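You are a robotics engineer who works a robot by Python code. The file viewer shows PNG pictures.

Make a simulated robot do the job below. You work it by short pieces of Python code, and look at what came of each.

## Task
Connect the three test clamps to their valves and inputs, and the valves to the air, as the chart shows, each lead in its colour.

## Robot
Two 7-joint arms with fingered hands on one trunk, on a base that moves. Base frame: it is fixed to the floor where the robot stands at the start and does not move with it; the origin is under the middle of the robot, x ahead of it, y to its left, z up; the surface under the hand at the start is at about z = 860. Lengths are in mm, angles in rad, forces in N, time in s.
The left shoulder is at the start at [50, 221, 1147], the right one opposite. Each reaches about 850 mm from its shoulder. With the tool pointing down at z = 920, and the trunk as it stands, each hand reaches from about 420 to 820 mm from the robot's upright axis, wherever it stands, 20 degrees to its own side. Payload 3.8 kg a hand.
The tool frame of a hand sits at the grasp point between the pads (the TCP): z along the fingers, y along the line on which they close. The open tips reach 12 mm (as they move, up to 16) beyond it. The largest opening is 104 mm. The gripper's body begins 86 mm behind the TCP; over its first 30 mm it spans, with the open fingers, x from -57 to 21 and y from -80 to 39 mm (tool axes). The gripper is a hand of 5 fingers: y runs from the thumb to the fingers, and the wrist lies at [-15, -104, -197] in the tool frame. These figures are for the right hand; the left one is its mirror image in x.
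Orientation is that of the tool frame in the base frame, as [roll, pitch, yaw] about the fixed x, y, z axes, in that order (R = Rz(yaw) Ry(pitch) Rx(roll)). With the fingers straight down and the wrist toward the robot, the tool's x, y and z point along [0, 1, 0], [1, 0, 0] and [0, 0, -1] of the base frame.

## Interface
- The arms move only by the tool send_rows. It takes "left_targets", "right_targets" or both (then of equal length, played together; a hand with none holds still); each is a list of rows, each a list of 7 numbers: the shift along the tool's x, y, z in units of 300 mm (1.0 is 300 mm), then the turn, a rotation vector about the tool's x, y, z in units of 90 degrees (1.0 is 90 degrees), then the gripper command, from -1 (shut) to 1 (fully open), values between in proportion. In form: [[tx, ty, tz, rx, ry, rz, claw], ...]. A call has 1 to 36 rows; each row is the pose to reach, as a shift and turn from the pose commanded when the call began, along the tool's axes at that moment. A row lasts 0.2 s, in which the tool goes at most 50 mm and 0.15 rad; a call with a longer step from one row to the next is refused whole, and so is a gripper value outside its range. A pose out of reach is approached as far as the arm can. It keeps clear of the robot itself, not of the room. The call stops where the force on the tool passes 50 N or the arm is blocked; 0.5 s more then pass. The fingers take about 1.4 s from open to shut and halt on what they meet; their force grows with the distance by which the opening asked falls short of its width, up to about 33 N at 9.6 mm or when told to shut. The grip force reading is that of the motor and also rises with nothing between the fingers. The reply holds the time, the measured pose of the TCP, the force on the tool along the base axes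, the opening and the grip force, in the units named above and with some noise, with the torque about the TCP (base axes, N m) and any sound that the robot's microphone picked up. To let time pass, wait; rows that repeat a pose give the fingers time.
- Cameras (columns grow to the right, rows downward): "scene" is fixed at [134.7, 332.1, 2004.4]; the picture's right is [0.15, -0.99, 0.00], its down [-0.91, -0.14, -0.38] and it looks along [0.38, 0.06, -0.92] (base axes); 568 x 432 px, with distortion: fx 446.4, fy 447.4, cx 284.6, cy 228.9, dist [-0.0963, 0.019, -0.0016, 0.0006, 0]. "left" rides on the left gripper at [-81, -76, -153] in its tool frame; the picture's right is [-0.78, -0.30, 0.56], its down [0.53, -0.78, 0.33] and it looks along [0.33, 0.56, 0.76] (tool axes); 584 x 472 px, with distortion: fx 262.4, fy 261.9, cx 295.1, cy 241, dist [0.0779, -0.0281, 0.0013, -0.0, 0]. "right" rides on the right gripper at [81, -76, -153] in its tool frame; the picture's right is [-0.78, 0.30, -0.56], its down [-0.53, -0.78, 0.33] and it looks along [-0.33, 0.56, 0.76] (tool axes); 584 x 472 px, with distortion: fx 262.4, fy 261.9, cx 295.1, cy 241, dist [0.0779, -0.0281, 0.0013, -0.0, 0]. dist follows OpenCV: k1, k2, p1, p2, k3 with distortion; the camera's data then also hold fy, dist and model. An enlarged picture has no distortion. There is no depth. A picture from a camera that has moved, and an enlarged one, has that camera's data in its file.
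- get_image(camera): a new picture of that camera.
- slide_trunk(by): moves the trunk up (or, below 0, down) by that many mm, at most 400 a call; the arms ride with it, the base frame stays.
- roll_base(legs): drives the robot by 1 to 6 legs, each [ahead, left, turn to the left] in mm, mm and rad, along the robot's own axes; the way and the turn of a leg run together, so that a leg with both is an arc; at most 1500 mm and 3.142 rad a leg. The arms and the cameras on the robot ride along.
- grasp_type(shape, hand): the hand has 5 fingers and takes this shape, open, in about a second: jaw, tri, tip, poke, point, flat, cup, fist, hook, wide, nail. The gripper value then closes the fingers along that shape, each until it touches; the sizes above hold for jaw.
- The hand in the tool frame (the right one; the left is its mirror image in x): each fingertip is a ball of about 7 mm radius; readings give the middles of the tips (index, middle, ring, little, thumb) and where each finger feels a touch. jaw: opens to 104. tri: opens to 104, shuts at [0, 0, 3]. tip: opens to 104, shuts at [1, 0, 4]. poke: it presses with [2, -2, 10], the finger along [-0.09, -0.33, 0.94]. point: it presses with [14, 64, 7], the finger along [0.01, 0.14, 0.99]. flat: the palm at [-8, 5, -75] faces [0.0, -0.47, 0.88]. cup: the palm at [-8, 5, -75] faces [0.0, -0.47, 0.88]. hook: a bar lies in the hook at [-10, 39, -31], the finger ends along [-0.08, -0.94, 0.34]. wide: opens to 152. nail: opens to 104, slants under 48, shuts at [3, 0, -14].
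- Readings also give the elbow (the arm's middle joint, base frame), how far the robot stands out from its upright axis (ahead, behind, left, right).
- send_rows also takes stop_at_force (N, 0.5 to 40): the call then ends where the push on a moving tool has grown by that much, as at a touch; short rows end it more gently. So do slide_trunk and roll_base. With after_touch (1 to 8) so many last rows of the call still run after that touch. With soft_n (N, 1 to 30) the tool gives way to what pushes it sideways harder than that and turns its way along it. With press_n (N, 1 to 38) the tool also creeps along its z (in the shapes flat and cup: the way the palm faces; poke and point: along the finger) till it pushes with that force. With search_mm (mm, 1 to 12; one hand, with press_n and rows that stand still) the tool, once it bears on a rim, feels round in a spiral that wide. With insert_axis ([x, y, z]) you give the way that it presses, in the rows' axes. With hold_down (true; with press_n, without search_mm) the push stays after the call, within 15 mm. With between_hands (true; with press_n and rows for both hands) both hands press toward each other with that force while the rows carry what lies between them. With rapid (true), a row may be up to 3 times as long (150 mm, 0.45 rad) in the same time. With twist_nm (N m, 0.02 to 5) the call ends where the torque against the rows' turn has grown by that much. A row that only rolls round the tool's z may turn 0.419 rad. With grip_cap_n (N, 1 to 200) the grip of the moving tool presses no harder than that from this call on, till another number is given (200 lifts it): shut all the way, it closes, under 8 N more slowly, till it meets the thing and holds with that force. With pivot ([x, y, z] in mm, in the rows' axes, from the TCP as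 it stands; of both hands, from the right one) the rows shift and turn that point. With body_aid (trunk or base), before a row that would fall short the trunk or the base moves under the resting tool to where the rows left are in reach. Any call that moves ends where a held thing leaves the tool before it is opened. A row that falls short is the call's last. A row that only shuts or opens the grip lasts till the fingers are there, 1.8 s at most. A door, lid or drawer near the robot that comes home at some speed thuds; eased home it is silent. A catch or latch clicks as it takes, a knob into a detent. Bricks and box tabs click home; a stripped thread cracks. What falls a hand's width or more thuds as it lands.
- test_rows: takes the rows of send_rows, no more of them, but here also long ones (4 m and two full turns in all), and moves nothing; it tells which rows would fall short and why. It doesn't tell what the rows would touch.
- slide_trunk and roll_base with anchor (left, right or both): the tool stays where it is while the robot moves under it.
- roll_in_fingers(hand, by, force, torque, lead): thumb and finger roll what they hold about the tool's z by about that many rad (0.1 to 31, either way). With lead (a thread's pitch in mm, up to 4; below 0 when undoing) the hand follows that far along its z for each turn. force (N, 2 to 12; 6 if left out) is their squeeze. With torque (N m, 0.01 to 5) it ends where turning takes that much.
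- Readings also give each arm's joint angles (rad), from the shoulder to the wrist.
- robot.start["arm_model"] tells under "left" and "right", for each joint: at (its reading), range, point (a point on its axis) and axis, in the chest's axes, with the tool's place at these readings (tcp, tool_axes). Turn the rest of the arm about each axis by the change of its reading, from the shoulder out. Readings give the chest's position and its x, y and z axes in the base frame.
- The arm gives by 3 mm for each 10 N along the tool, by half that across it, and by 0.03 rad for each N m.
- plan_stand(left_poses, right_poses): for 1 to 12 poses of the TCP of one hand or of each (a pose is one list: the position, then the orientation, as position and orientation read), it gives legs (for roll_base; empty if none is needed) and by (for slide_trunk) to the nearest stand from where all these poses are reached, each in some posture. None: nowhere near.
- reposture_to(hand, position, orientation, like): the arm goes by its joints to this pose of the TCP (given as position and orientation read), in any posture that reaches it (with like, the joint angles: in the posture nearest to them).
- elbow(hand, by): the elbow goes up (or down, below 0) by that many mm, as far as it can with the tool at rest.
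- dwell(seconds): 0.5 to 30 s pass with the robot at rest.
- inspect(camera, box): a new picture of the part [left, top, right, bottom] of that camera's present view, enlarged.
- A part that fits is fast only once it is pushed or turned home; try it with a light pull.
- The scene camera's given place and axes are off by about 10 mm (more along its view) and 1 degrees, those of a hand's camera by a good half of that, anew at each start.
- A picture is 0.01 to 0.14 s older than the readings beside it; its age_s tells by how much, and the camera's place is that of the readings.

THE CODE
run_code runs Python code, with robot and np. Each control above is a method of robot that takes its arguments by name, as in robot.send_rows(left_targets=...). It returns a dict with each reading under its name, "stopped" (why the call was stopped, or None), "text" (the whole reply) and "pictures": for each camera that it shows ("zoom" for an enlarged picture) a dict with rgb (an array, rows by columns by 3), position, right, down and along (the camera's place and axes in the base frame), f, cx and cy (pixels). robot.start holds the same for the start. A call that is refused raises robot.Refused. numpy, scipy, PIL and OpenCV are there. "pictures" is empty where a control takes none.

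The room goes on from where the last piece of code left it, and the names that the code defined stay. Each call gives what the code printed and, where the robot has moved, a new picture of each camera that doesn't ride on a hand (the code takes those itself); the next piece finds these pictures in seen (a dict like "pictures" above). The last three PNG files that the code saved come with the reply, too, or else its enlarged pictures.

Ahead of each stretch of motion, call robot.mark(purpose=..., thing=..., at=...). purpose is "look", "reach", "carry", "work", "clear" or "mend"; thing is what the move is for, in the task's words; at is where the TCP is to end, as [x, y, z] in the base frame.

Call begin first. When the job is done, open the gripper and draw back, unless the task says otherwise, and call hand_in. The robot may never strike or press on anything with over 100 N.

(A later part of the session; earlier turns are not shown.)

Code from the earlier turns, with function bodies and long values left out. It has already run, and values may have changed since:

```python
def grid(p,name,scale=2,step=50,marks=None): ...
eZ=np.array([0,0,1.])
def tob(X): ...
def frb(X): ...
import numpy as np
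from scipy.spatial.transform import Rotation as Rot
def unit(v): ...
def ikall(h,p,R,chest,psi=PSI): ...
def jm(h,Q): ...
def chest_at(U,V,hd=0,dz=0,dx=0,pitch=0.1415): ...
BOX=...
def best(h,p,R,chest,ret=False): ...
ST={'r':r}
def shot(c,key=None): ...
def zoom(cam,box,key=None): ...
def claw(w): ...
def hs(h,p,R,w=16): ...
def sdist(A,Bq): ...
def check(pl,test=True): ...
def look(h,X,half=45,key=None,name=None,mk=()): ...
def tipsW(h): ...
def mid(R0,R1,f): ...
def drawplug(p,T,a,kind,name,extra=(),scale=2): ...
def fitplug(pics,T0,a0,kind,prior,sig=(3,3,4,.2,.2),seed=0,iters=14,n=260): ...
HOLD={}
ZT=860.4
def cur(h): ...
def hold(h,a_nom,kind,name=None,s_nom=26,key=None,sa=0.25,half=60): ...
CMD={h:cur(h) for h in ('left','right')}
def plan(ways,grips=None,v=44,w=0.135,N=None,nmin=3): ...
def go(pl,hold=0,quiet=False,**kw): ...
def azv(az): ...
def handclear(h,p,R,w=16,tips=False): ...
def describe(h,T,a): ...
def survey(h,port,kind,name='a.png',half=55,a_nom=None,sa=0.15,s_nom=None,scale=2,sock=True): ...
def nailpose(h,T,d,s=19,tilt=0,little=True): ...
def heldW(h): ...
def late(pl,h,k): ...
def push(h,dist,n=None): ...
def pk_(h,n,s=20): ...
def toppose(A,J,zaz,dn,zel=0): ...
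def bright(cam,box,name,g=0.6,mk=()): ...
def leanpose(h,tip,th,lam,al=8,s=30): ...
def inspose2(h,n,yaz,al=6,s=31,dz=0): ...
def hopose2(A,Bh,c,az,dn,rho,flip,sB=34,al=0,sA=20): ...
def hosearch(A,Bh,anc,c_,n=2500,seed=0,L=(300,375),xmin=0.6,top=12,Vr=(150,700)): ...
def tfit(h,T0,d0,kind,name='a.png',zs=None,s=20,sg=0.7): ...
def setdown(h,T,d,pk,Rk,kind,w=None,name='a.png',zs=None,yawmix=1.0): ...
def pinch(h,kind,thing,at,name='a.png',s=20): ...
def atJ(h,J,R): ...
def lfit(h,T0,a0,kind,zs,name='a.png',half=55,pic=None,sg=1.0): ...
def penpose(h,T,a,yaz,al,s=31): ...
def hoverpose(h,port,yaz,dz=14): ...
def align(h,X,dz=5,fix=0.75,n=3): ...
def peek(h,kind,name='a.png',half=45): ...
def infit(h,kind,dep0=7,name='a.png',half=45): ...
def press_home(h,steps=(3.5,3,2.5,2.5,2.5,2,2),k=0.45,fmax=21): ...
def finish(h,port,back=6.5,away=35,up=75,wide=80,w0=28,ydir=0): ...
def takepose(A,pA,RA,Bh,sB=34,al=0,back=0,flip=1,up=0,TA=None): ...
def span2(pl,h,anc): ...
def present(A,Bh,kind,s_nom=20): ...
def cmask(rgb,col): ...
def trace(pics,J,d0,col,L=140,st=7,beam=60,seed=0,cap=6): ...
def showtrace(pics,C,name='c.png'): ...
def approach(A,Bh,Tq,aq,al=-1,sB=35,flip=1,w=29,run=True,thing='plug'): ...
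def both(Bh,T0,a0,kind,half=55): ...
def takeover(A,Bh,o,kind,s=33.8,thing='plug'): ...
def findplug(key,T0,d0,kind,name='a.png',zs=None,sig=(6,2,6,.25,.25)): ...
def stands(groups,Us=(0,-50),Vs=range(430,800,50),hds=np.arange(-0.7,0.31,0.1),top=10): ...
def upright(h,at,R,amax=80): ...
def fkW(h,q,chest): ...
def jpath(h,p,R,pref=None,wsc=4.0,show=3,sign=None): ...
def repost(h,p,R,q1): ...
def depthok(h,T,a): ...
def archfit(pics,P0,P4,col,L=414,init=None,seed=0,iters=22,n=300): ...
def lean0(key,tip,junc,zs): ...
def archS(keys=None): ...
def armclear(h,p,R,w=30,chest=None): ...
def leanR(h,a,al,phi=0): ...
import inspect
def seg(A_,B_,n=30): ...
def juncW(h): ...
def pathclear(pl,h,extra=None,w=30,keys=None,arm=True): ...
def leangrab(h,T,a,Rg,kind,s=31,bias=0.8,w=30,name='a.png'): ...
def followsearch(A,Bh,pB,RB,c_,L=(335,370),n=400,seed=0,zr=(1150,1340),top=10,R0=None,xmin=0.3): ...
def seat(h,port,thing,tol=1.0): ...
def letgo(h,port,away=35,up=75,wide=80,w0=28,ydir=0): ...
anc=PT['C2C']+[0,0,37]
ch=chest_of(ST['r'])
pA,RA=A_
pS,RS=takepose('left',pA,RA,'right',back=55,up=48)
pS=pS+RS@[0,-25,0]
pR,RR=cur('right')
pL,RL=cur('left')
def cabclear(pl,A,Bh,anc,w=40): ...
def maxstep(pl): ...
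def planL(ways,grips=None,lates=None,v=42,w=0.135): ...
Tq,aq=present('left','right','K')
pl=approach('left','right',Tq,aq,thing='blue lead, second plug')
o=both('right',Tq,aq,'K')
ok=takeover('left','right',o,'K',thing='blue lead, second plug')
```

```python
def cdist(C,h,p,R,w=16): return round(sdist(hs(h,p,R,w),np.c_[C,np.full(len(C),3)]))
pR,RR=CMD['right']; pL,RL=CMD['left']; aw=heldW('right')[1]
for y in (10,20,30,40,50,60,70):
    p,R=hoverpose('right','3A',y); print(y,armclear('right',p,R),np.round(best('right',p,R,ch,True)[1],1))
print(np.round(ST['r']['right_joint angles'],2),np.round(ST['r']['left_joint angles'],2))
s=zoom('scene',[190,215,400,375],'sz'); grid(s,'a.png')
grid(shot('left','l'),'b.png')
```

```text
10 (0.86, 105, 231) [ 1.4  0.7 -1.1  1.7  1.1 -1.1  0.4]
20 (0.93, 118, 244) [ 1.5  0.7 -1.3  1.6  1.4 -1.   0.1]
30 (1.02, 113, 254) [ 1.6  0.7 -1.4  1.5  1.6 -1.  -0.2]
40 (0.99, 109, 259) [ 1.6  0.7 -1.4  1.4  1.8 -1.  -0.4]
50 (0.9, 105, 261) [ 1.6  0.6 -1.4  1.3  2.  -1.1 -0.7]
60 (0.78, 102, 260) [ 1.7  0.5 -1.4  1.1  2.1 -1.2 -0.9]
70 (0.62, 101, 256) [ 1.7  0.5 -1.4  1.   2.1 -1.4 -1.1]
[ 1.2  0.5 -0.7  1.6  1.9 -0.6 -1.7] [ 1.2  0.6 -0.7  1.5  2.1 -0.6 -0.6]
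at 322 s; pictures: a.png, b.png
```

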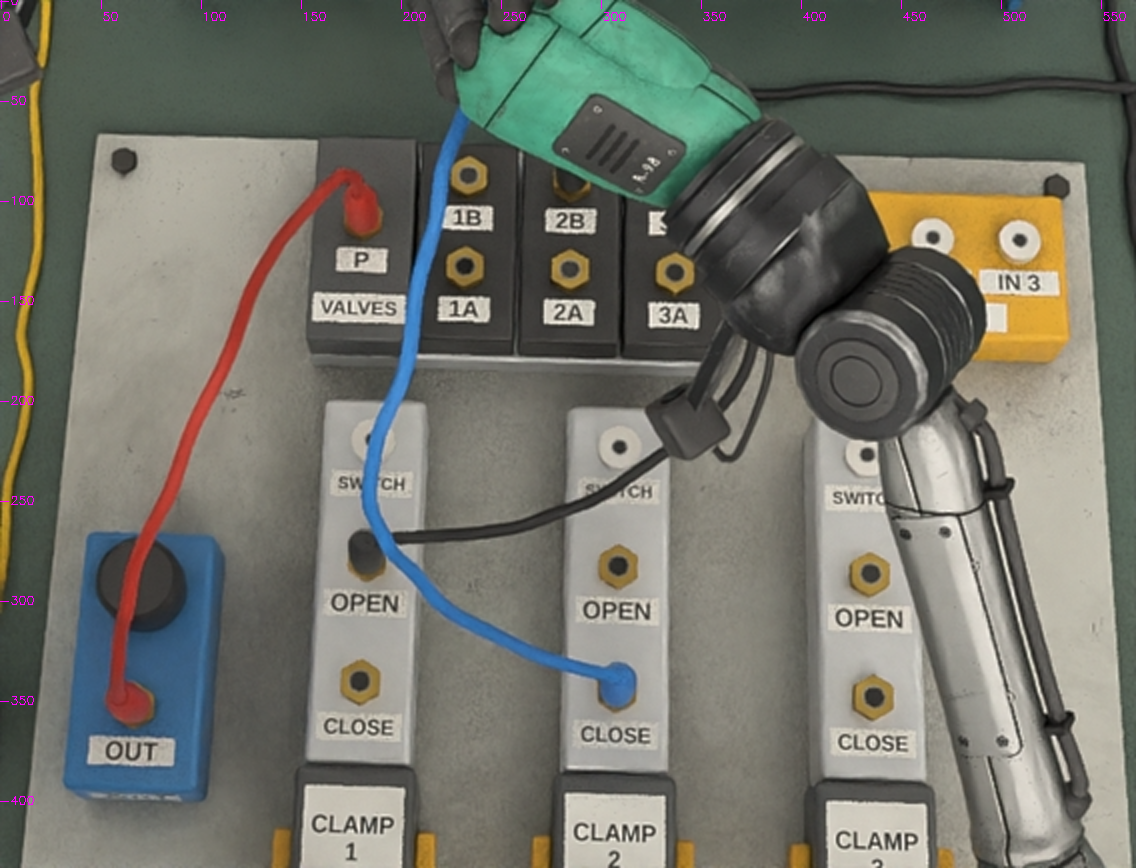

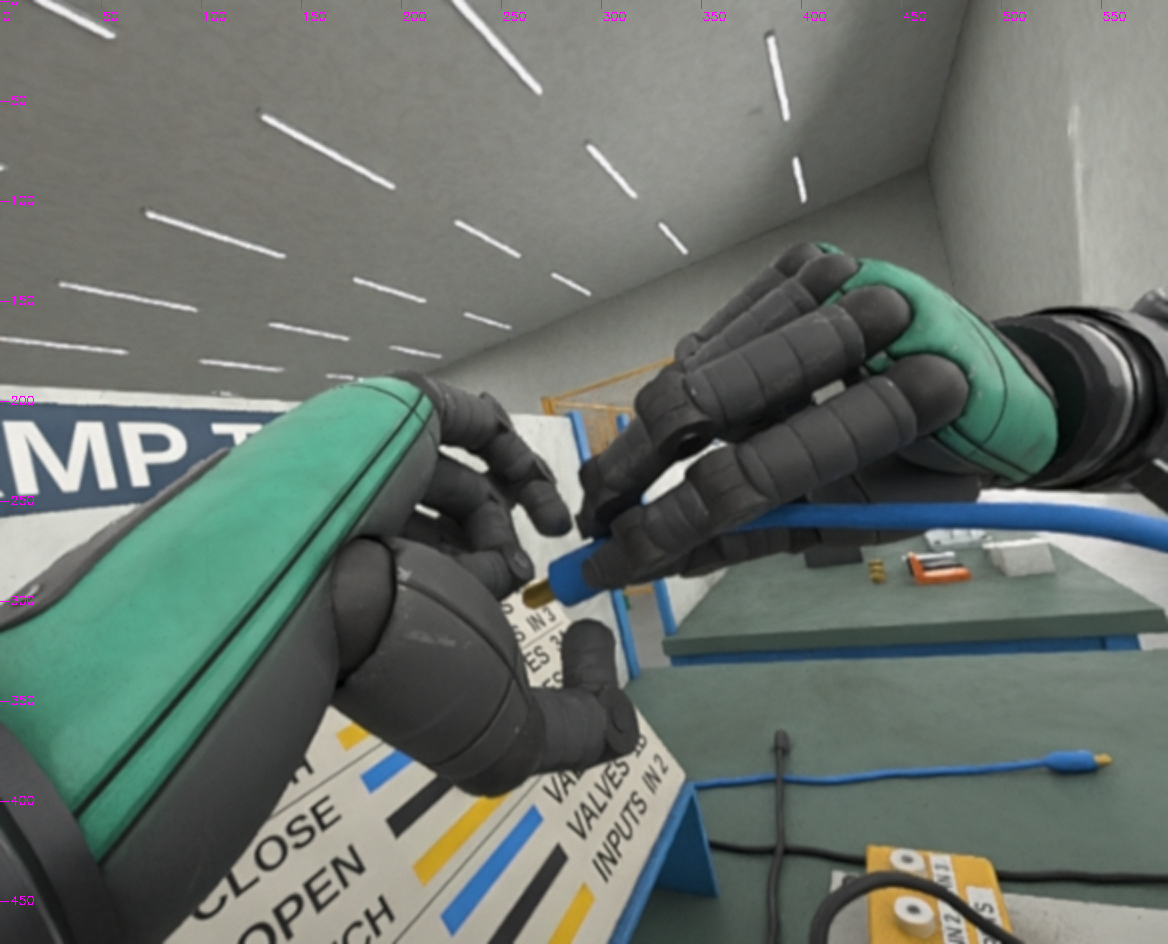

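```python
LOOSE={'BVn':(382,674,-171),'BVf':(886,775,10),'Y1n':(349,625,180),'Y1f':(862,624,0),'Y2n':(275,556,178),'Y2f':(785,565,0)}
def lp(h,n,little=True,s=20):
    U,V,th=LOOSE[n]; return nailpose(h,frb([U,V,ZT+8]),azv(th),s,0,little)
for st in ((0,529,-0.4),(0,529,-0.2),(0,529,0),(0,529,0.2),(0,529,-0.6),(0,630,-0.4),(0,700,-0.4),(0,780,-0.6),(0,430,0),(0,430,0.3)):
    c_=chest_at(*st); print(st,[(n,round(float(best('left',*lp('left',n),c_)),2)) for n in LOOSE])
for n in LOOSE: print(n,handclear('left',*lp('left',n),24))
```

```text
(0, 529, -0.4) [('BVn', 0.25), ('BVf', -1.0), ('Y1n', 0.2), ('Y1f', -1.0), ('Y2n', 0.22), ('Y2f', -1.0)]
(0, 529, -0.2) [('BVn', 0.28), ('BVf', -1.0), ('Y1n', 0.33), ('Y1f', -1.0), ('Y2n', 0.37), ('Y2f', -1.0)]
(0, 529, 0) [('BVn', 0.34), ('BVf', -1.0), ('Y1n', 0.37), ('Y1f', -1.0), ('Y2n', 0.37), ('Y2f', -1.0)]
(0, 529, 0.2) [('BVn', 0.36), ('BVf', -1.0), ('Y1n', 0.4), ('Y1f', -1.0), ('Y2n', 0.25), ('Y2f', -1.0)]
(0, 529, -0.6) [('BVn', 0.09), ('BVf', -1.0), ('Y1n', 0.05), ('Y1f', -1.0), ('Y2n', 0.08), ('Y2f', -1.0)]
(0, 630, -0.4) [('BVn', 0.33), ('BVf', -1.0), ('Y1n', 0.34), ('Y1f', -1.0), ('Y2n', 0.42), ('Y2f', -1.0)]
(0, 700, -0.4) [('BVn', 0.35), ('BVf', -1.0), ('Y1n', 0.36), ('Y1f', -1.0), ('Y2n', 0.31), ('Y2f', -1.0)]
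(0, 780, -0.6) [('BVn', 0.33), ('BVf', -1.0), ('Y1n', 0.35), ('Y1f', -1.0), ('Y2n', 0.31), ('Y2f', -1.0)]
(0, 430, 0) [('BVn', 0.27), ('BVf', -1.0), ('Y1n', 0.32), ('Y1f', -1.0), ('Y2n', 0.23), ('Y2f', -1.0)]
(0, 430, 0.3) [('BVn', 0.38), ('BVf', -1.0), ('Y1n', 0.38), ('Y1f', -1.0), ('Y2n', 0.41), ('Y2f', -1.0)]
BVn (13.1, 'table', [-2.0, -43.0, -30.0])
BVf (13.1, 'table', [-2.0, -43.0, -30.0])
Y1n (13.1, 'table', [-2.0, -43.0, -30.0])
Y1f (13.1, 'table', [-2.0, -43.0, -30.0])
Y2n (-10.7, 'air', [-2.0, -50.0, -48.0])
Y2f (13.1, 'table', [-2.0, -43.0, -30.0])
at 322 s; pictures: none, as the robot has not moved
```

```python
import types
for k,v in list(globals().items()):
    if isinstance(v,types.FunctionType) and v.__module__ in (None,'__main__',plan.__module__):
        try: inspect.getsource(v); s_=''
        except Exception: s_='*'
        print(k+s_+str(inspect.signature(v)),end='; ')
print()
import glob; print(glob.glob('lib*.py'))
for h in ('left',):
    am=robot.start['arm_model'][h]; print([j['range'] for j in (am['joints'] if 'joints' in am else am) if isinstance(j,dict)] or am)
```

```text
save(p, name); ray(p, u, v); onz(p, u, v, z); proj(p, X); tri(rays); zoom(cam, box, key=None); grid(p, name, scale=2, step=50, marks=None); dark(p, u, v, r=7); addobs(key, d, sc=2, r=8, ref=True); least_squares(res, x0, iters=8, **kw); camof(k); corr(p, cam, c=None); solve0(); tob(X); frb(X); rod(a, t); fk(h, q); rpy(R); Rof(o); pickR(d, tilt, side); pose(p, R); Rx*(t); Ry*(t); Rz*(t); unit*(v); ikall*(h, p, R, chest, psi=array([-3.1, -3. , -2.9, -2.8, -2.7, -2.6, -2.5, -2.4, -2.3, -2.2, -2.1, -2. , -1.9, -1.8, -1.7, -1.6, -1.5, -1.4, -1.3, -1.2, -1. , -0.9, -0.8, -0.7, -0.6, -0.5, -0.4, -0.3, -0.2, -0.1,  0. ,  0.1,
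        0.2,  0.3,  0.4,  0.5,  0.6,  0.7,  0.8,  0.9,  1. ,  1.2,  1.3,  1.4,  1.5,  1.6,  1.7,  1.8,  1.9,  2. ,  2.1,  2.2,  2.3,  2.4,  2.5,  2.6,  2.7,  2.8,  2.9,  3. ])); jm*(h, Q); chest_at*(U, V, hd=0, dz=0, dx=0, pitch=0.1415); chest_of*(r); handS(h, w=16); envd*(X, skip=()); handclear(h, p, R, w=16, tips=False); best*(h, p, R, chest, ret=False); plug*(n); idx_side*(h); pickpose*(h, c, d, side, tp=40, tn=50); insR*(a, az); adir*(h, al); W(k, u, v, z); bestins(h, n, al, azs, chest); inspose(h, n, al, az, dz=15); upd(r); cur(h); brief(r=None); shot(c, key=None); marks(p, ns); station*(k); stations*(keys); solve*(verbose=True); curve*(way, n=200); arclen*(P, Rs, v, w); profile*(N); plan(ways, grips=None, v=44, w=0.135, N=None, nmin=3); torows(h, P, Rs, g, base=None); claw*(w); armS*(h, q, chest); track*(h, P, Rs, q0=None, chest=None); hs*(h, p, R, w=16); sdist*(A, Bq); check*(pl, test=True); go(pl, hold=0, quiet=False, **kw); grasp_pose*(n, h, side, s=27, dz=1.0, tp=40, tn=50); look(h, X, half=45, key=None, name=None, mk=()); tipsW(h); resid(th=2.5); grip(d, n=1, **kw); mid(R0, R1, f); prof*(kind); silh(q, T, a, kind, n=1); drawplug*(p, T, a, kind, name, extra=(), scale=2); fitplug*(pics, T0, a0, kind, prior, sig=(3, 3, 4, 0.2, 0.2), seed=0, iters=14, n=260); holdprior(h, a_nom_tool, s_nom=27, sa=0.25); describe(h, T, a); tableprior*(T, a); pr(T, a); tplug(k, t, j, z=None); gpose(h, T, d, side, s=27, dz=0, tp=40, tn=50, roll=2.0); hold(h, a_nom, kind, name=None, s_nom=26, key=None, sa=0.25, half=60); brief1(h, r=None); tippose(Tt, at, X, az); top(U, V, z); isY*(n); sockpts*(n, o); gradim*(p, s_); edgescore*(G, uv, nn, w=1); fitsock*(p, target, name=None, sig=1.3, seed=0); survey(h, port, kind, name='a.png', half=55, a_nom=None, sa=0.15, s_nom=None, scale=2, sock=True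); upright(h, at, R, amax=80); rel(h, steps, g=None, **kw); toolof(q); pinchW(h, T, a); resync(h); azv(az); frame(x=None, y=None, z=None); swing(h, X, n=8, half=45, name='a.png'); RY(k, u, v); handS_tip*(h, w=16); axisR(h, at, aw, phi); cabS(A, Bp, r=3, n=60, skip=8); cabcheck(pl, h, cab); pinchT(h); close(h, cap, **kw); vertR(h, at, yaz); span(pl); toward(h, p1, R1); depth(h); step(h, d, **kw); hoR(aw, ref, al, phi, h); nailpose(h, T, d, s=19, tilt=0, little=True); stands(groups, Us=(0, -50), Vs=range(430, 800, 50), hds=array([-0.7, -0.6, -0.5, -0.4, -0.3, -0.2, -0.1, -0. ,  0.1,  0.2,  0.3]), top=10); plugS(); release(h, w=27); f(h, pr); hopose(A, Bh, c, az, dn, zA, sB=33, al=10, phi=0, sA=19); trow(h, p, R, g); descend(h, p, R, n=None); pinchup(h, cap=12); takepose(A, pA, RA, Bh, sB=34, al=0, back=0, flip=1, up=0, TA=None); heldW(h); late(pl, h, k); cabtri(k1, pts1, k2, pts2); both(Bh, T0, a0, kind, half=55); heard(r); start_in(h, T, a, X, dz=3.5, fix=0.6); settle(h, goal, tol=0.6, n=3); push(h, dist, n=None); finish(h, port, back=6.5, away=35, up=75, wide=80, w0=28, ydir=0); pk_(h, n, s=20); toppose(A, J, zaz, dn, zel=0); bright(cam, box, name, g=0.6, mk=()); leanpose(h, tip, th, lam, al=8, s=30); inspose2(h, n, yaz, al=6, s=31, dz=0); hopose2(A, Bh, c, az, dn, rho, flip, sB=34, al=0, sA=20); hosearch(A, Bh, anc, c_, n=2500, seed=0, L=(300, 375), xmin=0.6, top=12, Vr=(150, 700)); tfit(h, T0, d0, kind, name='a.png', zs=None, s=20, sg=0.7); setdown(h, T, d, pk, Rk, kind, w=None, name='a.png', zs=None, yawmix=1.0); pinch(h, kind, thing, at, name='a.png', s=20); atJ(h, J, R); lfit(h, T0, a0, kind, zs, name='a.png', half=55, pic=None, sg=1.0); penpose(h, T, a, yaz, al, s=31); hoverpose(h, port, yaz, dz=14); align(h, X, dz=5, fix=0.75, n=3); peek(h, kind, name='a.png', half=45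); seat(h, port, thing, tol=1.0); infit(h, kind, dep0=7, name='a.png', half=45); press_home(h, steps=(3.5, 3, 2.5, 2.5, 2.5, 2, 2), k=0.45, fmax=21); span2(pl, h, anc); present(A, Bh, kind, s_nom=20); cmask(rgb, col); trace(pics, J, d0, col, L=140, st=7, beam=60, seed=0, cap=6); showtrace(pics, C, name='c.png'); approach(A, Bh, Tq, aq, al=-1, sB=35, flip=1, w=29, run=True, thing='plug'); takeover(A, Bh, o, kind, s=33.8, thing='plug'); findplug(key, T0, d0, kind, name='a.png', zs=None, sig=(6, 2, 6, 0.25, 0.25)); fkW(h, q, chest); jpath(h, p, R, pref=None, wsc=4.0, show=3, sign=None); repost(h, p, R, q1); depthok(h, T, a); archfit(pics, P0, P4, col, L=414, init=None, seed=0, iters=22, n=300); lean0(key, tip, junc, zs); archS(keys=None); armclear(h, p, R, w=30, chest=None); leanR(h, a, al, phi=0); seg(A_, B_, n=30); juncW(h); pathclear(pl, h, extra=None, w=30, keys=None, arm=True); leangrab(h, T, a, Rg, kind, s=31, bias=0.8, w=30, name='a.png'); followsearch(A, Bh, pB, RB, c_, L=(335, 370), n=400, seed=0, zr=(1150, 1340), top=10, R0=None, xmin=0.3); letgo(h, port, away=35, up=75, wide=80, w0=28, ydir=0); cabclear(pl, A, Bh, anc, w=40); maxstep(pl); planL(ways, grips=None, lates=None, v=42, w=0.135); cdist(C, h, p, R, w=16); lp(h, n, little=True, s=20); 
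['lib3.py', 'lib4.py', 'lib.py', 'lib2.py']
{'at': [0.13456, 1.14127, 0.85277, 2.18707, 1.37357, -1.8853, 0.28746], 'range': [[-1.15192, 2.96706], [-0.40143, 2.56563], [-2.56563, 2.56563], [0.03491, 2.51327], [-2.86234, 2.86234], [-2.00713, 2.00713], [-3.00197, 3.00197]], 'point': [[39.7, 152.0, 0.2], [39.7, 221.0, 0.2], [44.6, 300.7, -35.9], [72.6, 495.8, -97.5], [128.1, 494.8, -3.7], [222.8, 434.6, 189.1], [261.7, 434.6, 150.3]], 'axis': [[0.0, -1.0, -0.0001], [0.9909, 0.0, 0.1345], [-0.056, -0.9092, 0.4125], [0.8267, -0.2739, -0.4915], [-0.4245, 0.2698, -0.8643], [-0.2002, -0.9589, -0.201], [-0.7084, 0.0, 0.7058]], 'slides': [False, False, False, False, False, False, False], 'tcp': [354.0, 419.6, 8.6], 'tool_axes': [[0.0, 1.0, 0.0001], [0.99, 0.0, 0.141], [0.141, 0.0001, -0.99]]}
at 322 s; pictures: none, as the robot has not moved
```

```python
import re
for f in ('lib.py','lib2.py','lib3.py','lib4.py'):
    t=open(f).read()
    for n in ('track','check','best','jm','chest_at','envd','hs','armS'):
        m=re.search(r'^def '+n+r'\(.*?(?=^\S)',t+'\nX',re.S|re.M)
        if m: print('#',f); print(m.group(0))
print(BOX)
for st in ((0,529,-0.4),(0,529,0),(0,630,-0.4),(0,430,0.3),(0,400,0.6)):
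    c_=chest_at(*st)
    for n in ('Y1n','BVn'):
        Q,E,ps,Wr=ikall('left',*lp('left',n),c_); sc=jm('left',Q)
        for sg in (-1,1):
            k=np.where(Q[:,5]*sg>0)[0]
            if len(k): i=k[sc[k].argmax()]; print(st,n,sg,round(sc[i],2),Q[i].round(1),tob(E[i]).round())
```

```text
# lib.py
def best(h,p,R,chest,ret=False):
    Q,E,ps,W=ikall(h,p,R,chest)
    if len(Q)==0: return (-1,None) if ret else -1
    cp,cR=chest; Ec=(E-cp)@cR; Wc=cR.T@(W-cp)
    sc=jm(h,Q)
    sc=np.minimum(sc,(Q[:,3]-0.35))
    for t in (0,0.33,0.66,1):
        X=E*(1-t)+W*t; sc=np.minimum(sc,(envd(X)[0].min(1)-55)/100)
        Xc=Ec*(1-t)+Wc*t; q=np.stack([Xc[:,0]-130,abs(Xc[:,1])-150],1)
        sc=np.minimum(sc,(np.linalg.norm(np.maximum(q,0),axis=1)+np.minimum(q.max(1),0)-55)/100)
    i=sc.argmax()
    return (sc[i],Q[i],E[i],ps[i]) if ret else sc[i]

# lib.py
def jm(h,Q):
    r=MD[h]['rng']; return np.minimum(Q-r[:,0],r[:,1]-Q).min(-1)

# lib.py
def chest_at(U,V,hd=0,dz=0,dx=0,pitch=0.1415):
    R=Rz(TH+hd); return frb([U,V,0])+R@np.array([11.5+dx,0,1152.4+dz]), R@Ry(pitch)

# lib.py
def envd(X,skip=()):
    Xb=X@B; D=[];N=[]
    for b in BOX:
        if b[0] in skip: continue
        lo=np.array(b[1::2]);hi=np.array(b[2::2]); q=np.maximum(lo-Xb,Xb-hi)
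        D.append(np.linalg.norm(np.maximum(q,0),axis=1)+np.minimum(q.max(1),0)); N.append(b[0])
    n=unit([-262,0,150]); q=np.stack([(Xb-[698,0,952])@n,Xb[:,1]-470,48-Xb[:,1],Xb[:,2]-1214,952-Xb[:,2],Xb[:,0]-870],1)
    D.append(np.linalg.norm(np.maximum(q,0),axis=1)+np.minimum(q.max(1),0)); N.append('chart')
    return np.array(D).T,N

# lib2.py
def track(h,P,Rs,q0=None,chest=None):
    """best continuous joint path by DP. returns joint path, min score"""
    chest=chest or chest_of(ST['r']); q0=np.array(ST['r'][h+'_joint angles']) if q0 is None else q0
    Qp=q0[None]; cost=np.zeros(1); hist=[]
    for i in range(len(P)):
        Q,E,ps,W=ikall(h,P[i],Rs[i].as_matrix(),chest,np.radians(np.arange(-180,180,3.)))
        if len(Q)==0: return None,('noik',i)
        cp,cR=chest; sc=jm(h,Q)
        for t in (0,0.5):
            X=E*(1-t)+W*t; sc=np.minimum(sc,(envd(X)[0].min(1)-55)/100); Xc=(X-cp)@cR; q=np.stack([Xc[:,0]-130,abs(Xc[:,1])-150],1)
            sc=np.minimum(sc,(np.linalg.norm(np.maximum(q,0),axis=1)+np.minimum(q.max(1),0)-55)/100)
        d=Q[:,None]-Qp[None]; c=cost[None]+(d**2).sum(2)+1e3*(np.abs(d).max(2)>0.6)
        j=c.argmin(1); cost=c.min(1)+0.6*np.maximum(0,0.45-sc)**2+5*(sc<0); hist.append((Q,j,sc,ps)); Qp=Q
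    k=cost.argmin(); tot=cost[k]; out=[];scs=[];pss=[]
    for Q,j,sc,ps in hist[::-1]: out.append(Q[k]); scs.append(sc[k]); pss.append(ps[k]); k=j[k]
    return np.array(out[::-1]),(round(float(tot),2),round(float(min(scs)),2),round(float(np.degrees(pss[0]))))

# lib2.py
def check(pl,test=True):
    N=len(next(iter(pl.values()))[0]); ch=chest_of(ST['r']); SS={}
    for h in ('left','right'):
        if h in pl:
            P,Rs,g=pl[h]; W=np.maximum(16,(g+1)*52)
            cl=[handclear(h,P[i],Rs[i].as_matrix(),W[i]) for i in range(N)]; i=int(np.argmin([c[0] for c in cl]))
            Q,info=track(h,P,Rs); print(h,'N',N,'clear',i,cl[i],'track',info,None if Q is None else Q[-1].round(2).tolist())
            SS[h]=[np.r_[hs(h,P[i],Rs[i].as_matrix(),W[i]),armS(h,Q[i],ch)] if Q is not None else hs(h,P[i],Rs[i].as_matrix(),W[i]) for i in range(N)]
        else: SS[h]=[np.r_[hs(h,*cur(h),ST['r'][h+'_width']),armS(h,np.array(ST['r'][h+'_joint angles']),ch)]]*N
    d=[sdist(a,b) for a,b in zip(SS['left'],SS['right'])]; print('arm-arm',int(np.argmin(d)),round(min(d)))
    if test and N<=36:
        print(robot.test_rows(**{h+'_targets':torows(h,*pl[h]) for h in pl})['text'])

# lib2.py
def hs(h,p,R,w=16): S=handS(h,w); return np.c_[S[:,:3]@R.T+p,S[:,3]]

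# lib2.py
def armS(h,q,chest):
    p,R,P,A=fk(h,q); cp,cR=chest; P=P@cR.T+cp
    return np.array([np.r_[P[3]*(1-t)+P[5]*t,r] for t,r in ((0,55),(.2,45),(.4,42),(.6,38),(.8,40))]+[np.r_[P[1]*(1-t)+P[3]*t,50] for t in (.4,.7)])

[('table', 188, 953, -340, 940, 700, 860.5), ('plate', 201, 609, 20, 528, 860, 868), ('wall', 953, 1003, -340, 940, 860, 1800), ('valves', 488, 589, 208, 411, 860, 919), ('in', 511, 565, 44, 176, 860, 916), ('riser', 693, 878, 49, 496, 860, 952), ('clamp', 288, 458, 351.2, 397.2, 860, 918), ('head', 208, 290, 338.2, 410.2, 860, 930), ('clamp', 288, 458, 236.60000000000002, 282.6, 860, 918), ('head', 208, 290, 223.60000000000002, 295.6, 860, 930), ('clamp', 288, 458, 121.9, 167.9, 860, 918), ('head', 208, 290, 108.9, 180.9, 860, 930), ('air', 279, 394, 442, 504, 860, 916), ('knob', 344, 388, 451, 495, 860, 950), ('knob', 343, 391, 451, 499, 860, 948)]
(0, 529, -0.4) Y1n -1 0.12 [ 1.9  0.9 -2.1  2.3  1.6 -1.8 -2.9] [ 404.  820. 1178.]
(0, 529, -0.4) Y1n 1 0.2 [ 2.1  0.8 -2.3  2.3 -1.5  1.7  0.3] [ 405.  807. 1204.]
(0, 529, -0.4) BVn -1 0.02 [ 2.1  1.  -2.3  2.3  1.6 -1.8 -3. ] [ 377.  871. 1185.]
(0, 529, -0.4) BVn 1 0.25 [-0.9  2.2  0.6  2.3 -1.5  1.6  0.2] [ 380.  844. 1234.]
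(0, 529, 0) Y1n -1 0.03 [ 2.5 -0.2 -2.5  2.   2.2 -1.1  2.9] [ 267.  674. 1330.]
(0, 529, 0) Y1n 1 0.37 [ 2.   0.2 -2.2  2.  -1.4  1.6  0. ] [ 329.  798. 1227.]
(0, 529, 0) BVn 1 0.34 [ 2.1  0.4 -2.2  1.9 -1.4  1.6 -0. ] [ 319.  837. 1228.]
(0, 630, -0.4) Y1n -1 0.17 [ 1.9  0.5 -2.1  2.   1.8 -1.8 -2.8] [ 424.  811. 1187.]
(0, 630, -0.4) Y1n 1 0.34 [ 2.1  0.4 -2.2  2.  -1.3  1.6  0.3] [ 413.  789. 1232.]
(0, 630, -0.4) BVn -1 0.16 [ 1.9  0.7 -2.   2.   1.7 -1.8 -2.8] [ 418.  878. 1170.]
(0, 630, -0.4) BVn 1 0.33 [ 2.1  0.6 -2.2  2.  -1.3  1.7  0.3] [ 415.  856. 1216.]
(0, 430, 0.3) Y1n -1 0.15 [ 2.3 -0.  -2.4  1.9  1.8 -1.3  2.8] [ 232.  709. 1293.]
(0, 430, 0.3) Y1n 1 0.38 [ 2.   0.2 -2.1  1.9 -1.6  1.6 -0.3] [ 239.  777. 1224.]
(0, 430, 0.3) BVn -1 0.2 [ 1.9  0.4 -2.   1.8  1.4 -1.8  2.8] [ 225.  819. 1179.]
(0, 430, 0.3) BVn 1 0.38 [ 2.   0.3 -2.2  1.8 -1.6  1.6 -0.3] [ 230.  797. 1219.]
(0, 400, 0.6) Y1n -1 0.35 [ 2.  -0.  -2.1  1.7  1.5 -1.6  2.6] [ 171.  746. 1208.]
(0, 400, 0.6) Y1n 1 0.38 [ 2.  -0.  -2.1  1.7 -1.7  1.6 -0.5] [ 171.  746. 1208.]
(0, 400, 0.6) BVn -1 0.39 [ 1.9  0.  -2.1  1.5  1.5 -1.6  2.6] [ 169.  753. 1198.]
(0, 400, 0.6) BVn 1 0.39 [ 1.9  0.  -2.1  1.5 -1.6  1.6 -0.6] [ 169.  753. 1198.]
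at 322 s; pictures: none, as the robot has not moved
```

```python
pR,RR=CMD['right']; pL,RL=CMD['left']; aw=heldW('right')[1]
pH,RH=hoverpose('right','3A',42)
pL2=frb([600,560,1230])
pl=planL({'right':[(pR-aw*20,RR),(pR-aw*40+[0,0,-2],RR),(frb([520,265,1140]),mid(RR,RH,0.45)),(frb([520,240,1050]),mid(RR,RH,0.92)),(pH,RH)],
          'left':[(pL-RL[:,2]*40,RL),(pL2,RL)]},None,{'left':3},v=40)
check(pl); print(span2(pl,'right',anc)); print([round(sdist(hs('right',p_,R_,16),hs('left',q_,S_,30))) for p_,R_,q_,S_ in zip(pl['right'][0],pl['right'][1].as_matrix(),pl['left'][0],pl['left'][1].as_matrix())])
print([tob(x).round().tolist() for x in pl['right'][0][:6]],[tob(x).round().tolist() for x in pl['left'][0][:7]])
```

```text
left N 15 clear 0 (99.0, 'table', [-2.0, 22.0, -14.0]) track (0.1, 0.38, 48) [0.84, 1.08, -0.19, 1.6, 2.48, -0.92, -0.63]
right N 15 clear 14 (47.7, 'valves', [0.0, -15.0, 3.0]) track (0.34, 0.68, 57) [1.3, 0.52, -0.88, 1.37, 1.46, -1.31, -0.48]
arm-arm 0 19
every row is in reach
left fingertips at the last pose, as now bent (base frame): [[536.0, 631.0, 1257.0], [534.0, 674.0, 1248.0], [548.0, 687.0, 1243.0], [559.0, 695.0, 1241.0], [518.0, 650.0, 1221.0]]
right fingertips at the last pose, as now bent (base frame): [[491.0, 312.0, 976.0], [502.0, 297.0, 976.0], [504.0, 272.0, 1043.0], [512.0, 263.0, 1047.0], [482.0, 288.0, 976.0]]
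[335, 319, 302, 292, 282, 273, 264, 256, 249, 241, 231, 217, 204, 199, 198]
[19, 44, 56, 63, 76, 99, 124, 151, 182, 215, 248, 286, 322, 345, 353]
[[571.0, 320.0, 1191.0], [543.0, 315.0, 1196.0], [529.0, 298.0, 1186.0], [524.0, 288.0, 1176.0], [522.0, 280.0, 1164.0], [520.0, 272.0, 1152.0]] [[600.0, 317.0, 1175.0], [600.0, 317.0, 1175.0], [600.0, 317.0, 1175.0], [600.0, 321.0, 1178.0], [602.0, 333.0, 1184.0], [603.0, 352.0, 1193.0], [603.0, 377.0, 1200.0]]
at 322 s; pictures: scene
```

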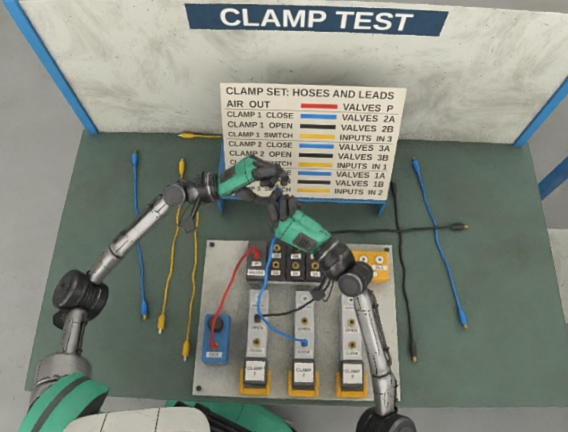

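```python
robot.mark(purpose='carry',thing='blue lead to valve 3A',at=pH.tolist())
go(pl,hold=1)
T,a,X=survey('right','3A','K')
grid(shot('right','r'),'b.png')
```

```text
["left joints allow a turn about the tool's z of: [1.396, -3.316]", "right joints allow a turn about the tool's z of: [2.967, -1.047]"]
err [ 0.5 -1.9 -0.8] 0.003 t 325.9 None [] right [523.1 237.2 978.5] F [0.7, -0.7, 0.4] w 7.9 g 12.5 tips [9.6, 11.9, 4.3] [-1.0, -11.4, 2.9] touch [[6.8, 7.1, 3.6], [-4.3, 3.8, 6.6], [0.8, -7.5, 3.1]]
err [-2.2  0.4 -2.5] 0.001 t 325.9 None [] left [ 602.3  559.  1233.4] F [-0.7, 0.1, -0.2] w 30.7 g 0.0 tips [-3.0, 21.8, -13.8] [-2.6, -22.8, -15.0] touch []
score 31 right tip(tool) [ 0.5 -2.2 37.3] alpha -2.6 ay -4.2 s 33.7 off [2.3 1.5 0.2] tip(bench) [521.3 237.2 941.2] tilt 1.1
  socket shift [ 0.4 -2.5 -0.1]  tip-hole (bench) [-1.4  4.4 15.4]  depth -1.4 lateral 4.4  axis [0.01, -0.01, -1.0]
at 326 s; pictures: scene, a.png, b.png
```

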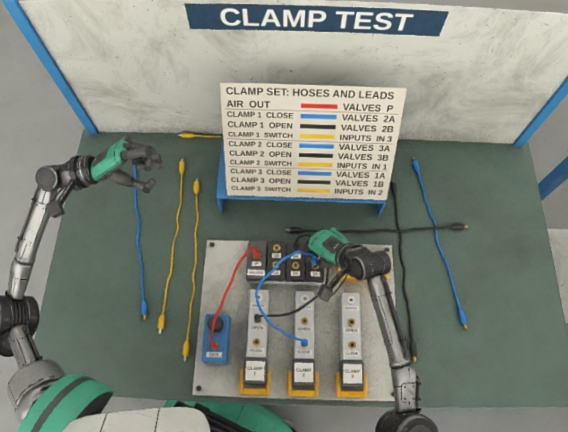

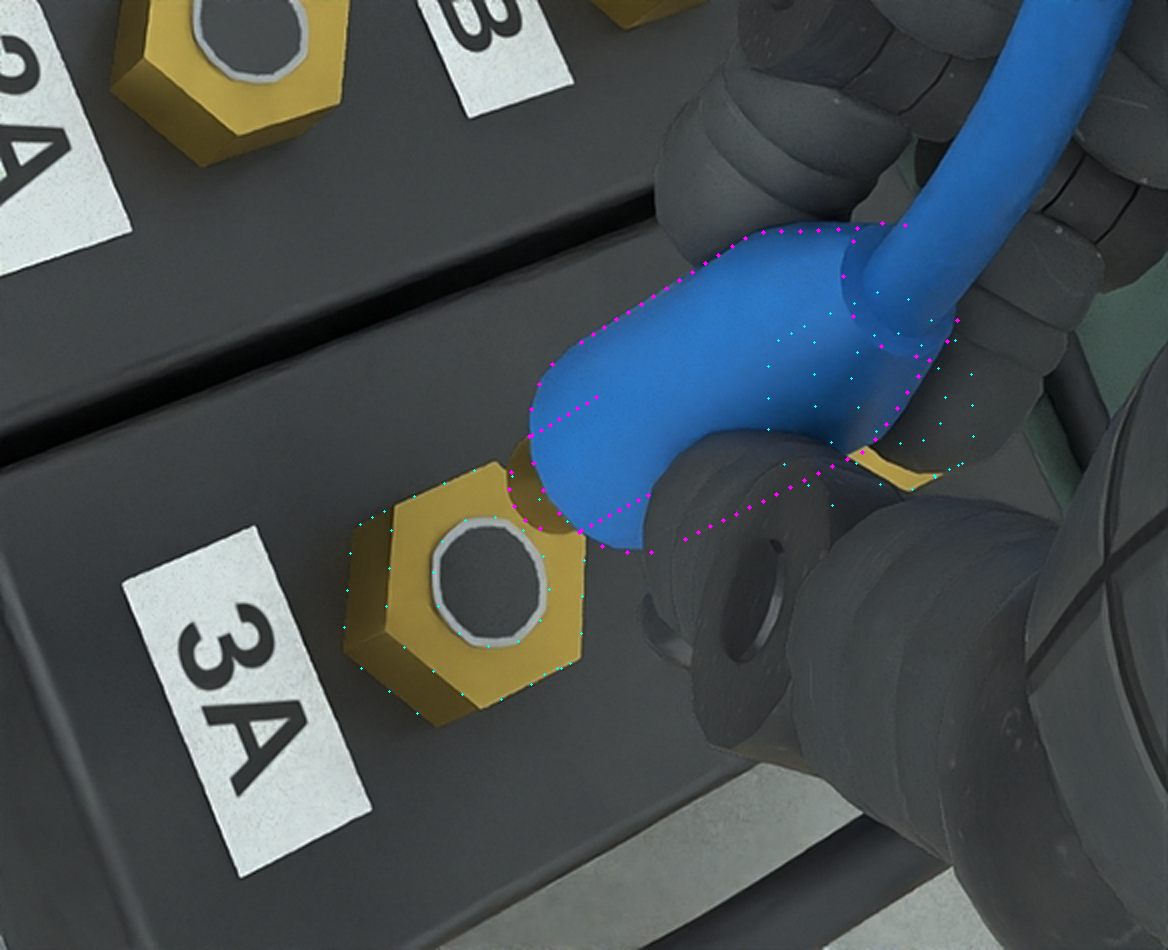

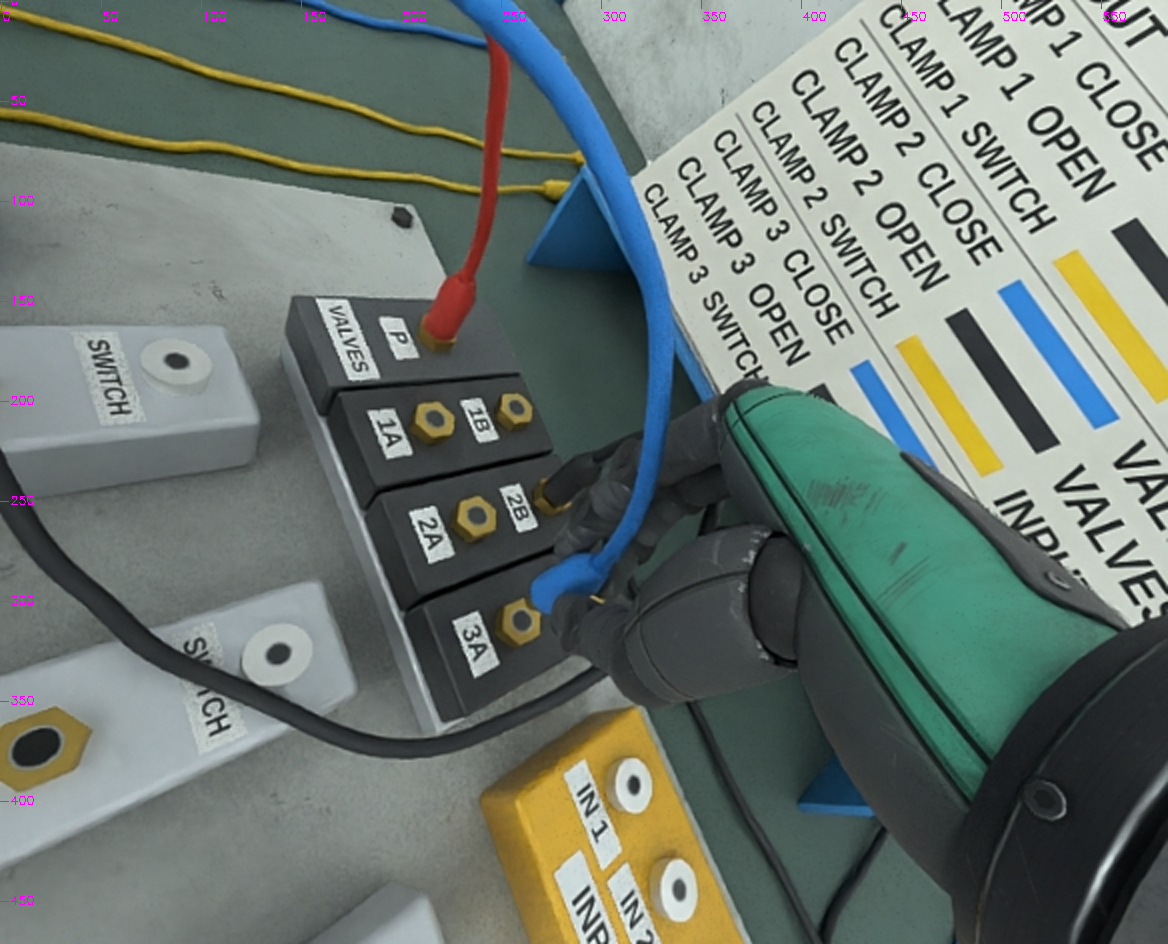

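```python
ok=seat('right','3A','blue plug into valve 3A'); print(ok)
peek('right','K')
```

```text
tip [ 0.6 -1.5  5.9] F [0.7 0.4 0.6] g 12.1 None
tip [ 0.9  0.6 -2.8] F [-0.4 -0.1  2.3]
tip [-0.6  1.2 -5.3] F [0.1 0.3 5.5] g 17.9 None []
tip [ 0.6  2.1 -5.6] F [-0.5  0.2 10.2] g 18.1 None []
tip [ 0.8  2.8 -8.3] F [-1.1  0.  14.9] g 18.1 None []
tip [ 0.8  3.1 -8.2] F [-0.7 -1.  18. ] g 17.8 None []
tip [ 0.1  2.9 -8.5] F [-1.3 -0.  20.5] g 17.3 None []
tip [ -1.9   1.  -10.3] F [-0.1 -0.6 20.6] g 18.0 None []
tip [ -2.5   0.7 -16.8] F [-1.7 -1.9 13.7] g 18.5 None []
False
at 334 s; pictures: scene, a.png
```

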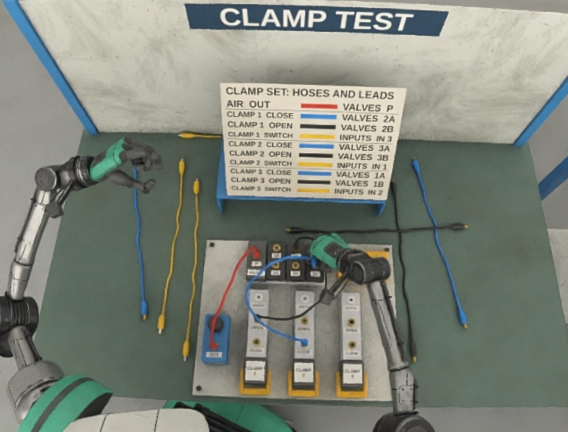

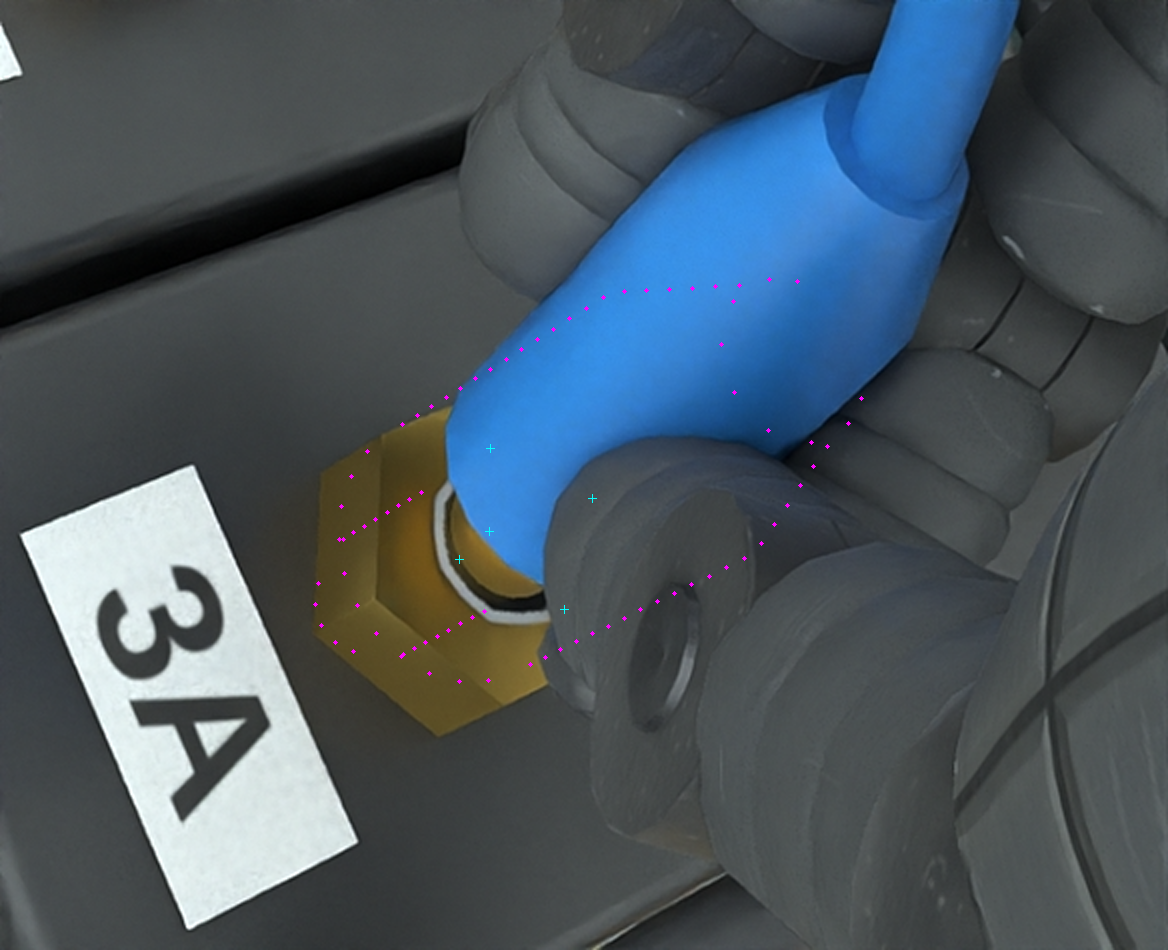

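```python
z=look('right',X+[0,0,15],50,'i1')
bestf=None
p,R=cur('right')
for a0 in (unit(-eZ-0.25*R[:,1]),unit(-eZ-0.25*R[:,1]-0.2*R[:,0]),unit(-eZ-0.25*R[:,1]+0.2*R[:,0])):
  for sd_ in range(2):
    def prior(T,a):
        k=(T[2]-X[2]+2)/a[2]; c=T-a*k-X; return [c[0]/0.6,c[1]/0.6,(X[2]-T[2]-4)/4]
    f=fitplug([z],X+a0*4,a0,'K',prior,sig=(1.5,1.5,3,.1,.1),n=260,seed=sd_)
    print(round(f[2]),tob(f[0]-X),tob(f[1]*100))
    if bestf is None or f[2]>bestf[2]: bestf=f
T,a=bestf[:2]; H=describe('right',T,a); drawplug(z,T,a,'K','a.png',list(tipsW('right')[[0,1,4]]))
print(ST['r']['right_touch'],ST['r']['right_fingertips'],tob(CMD['right'][0]-p))
z2=look('left',X+[0,0,25],30,'i2'); drawplug(z2,T,a,'K','b.png')
```

```text
36 [-0.2 -0.6 -5.8] [ -1.7 -17.6 -98.4]
36 [-0.2 -0.6 -5.8] [ -1.7 -17.6 -98.4]
36 [-0.1 -0.6 -5.9] [ -1.8 -17.6 -98.4]
36 [-0.2 -0.6 -5.8] [ -1.7 -17.6 -98.4]
36 [-0.1 -0.7 -5.8] [ -1.7 -17.6 -98.4]
35 [ 0.1 -0.6 -6.3] [ -2.  -17.5 -98.4]
right tip(tool) [-1.6 -0.5 26.3] alpha -9.1 ay -12.0 s 24.7 off [2.6 4.3 1.4] tip(bench) [522.5 232.1 920.1] tilt 10.2
[[8.5, 11.0, 4.2], None, None, None, [-0.2, -1.4, 1.8]] [[10.9, 14.0, 4.4], [-10.1, -0.9, -0.1], [-25.4, -4.0, -64.9], [-37.1, -6.2, -70.0], [-1.2, -5.9, 0.0]] [ 1.3 -1.2 -8.2]
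at 335 s; pictures: a.png, b.png
```

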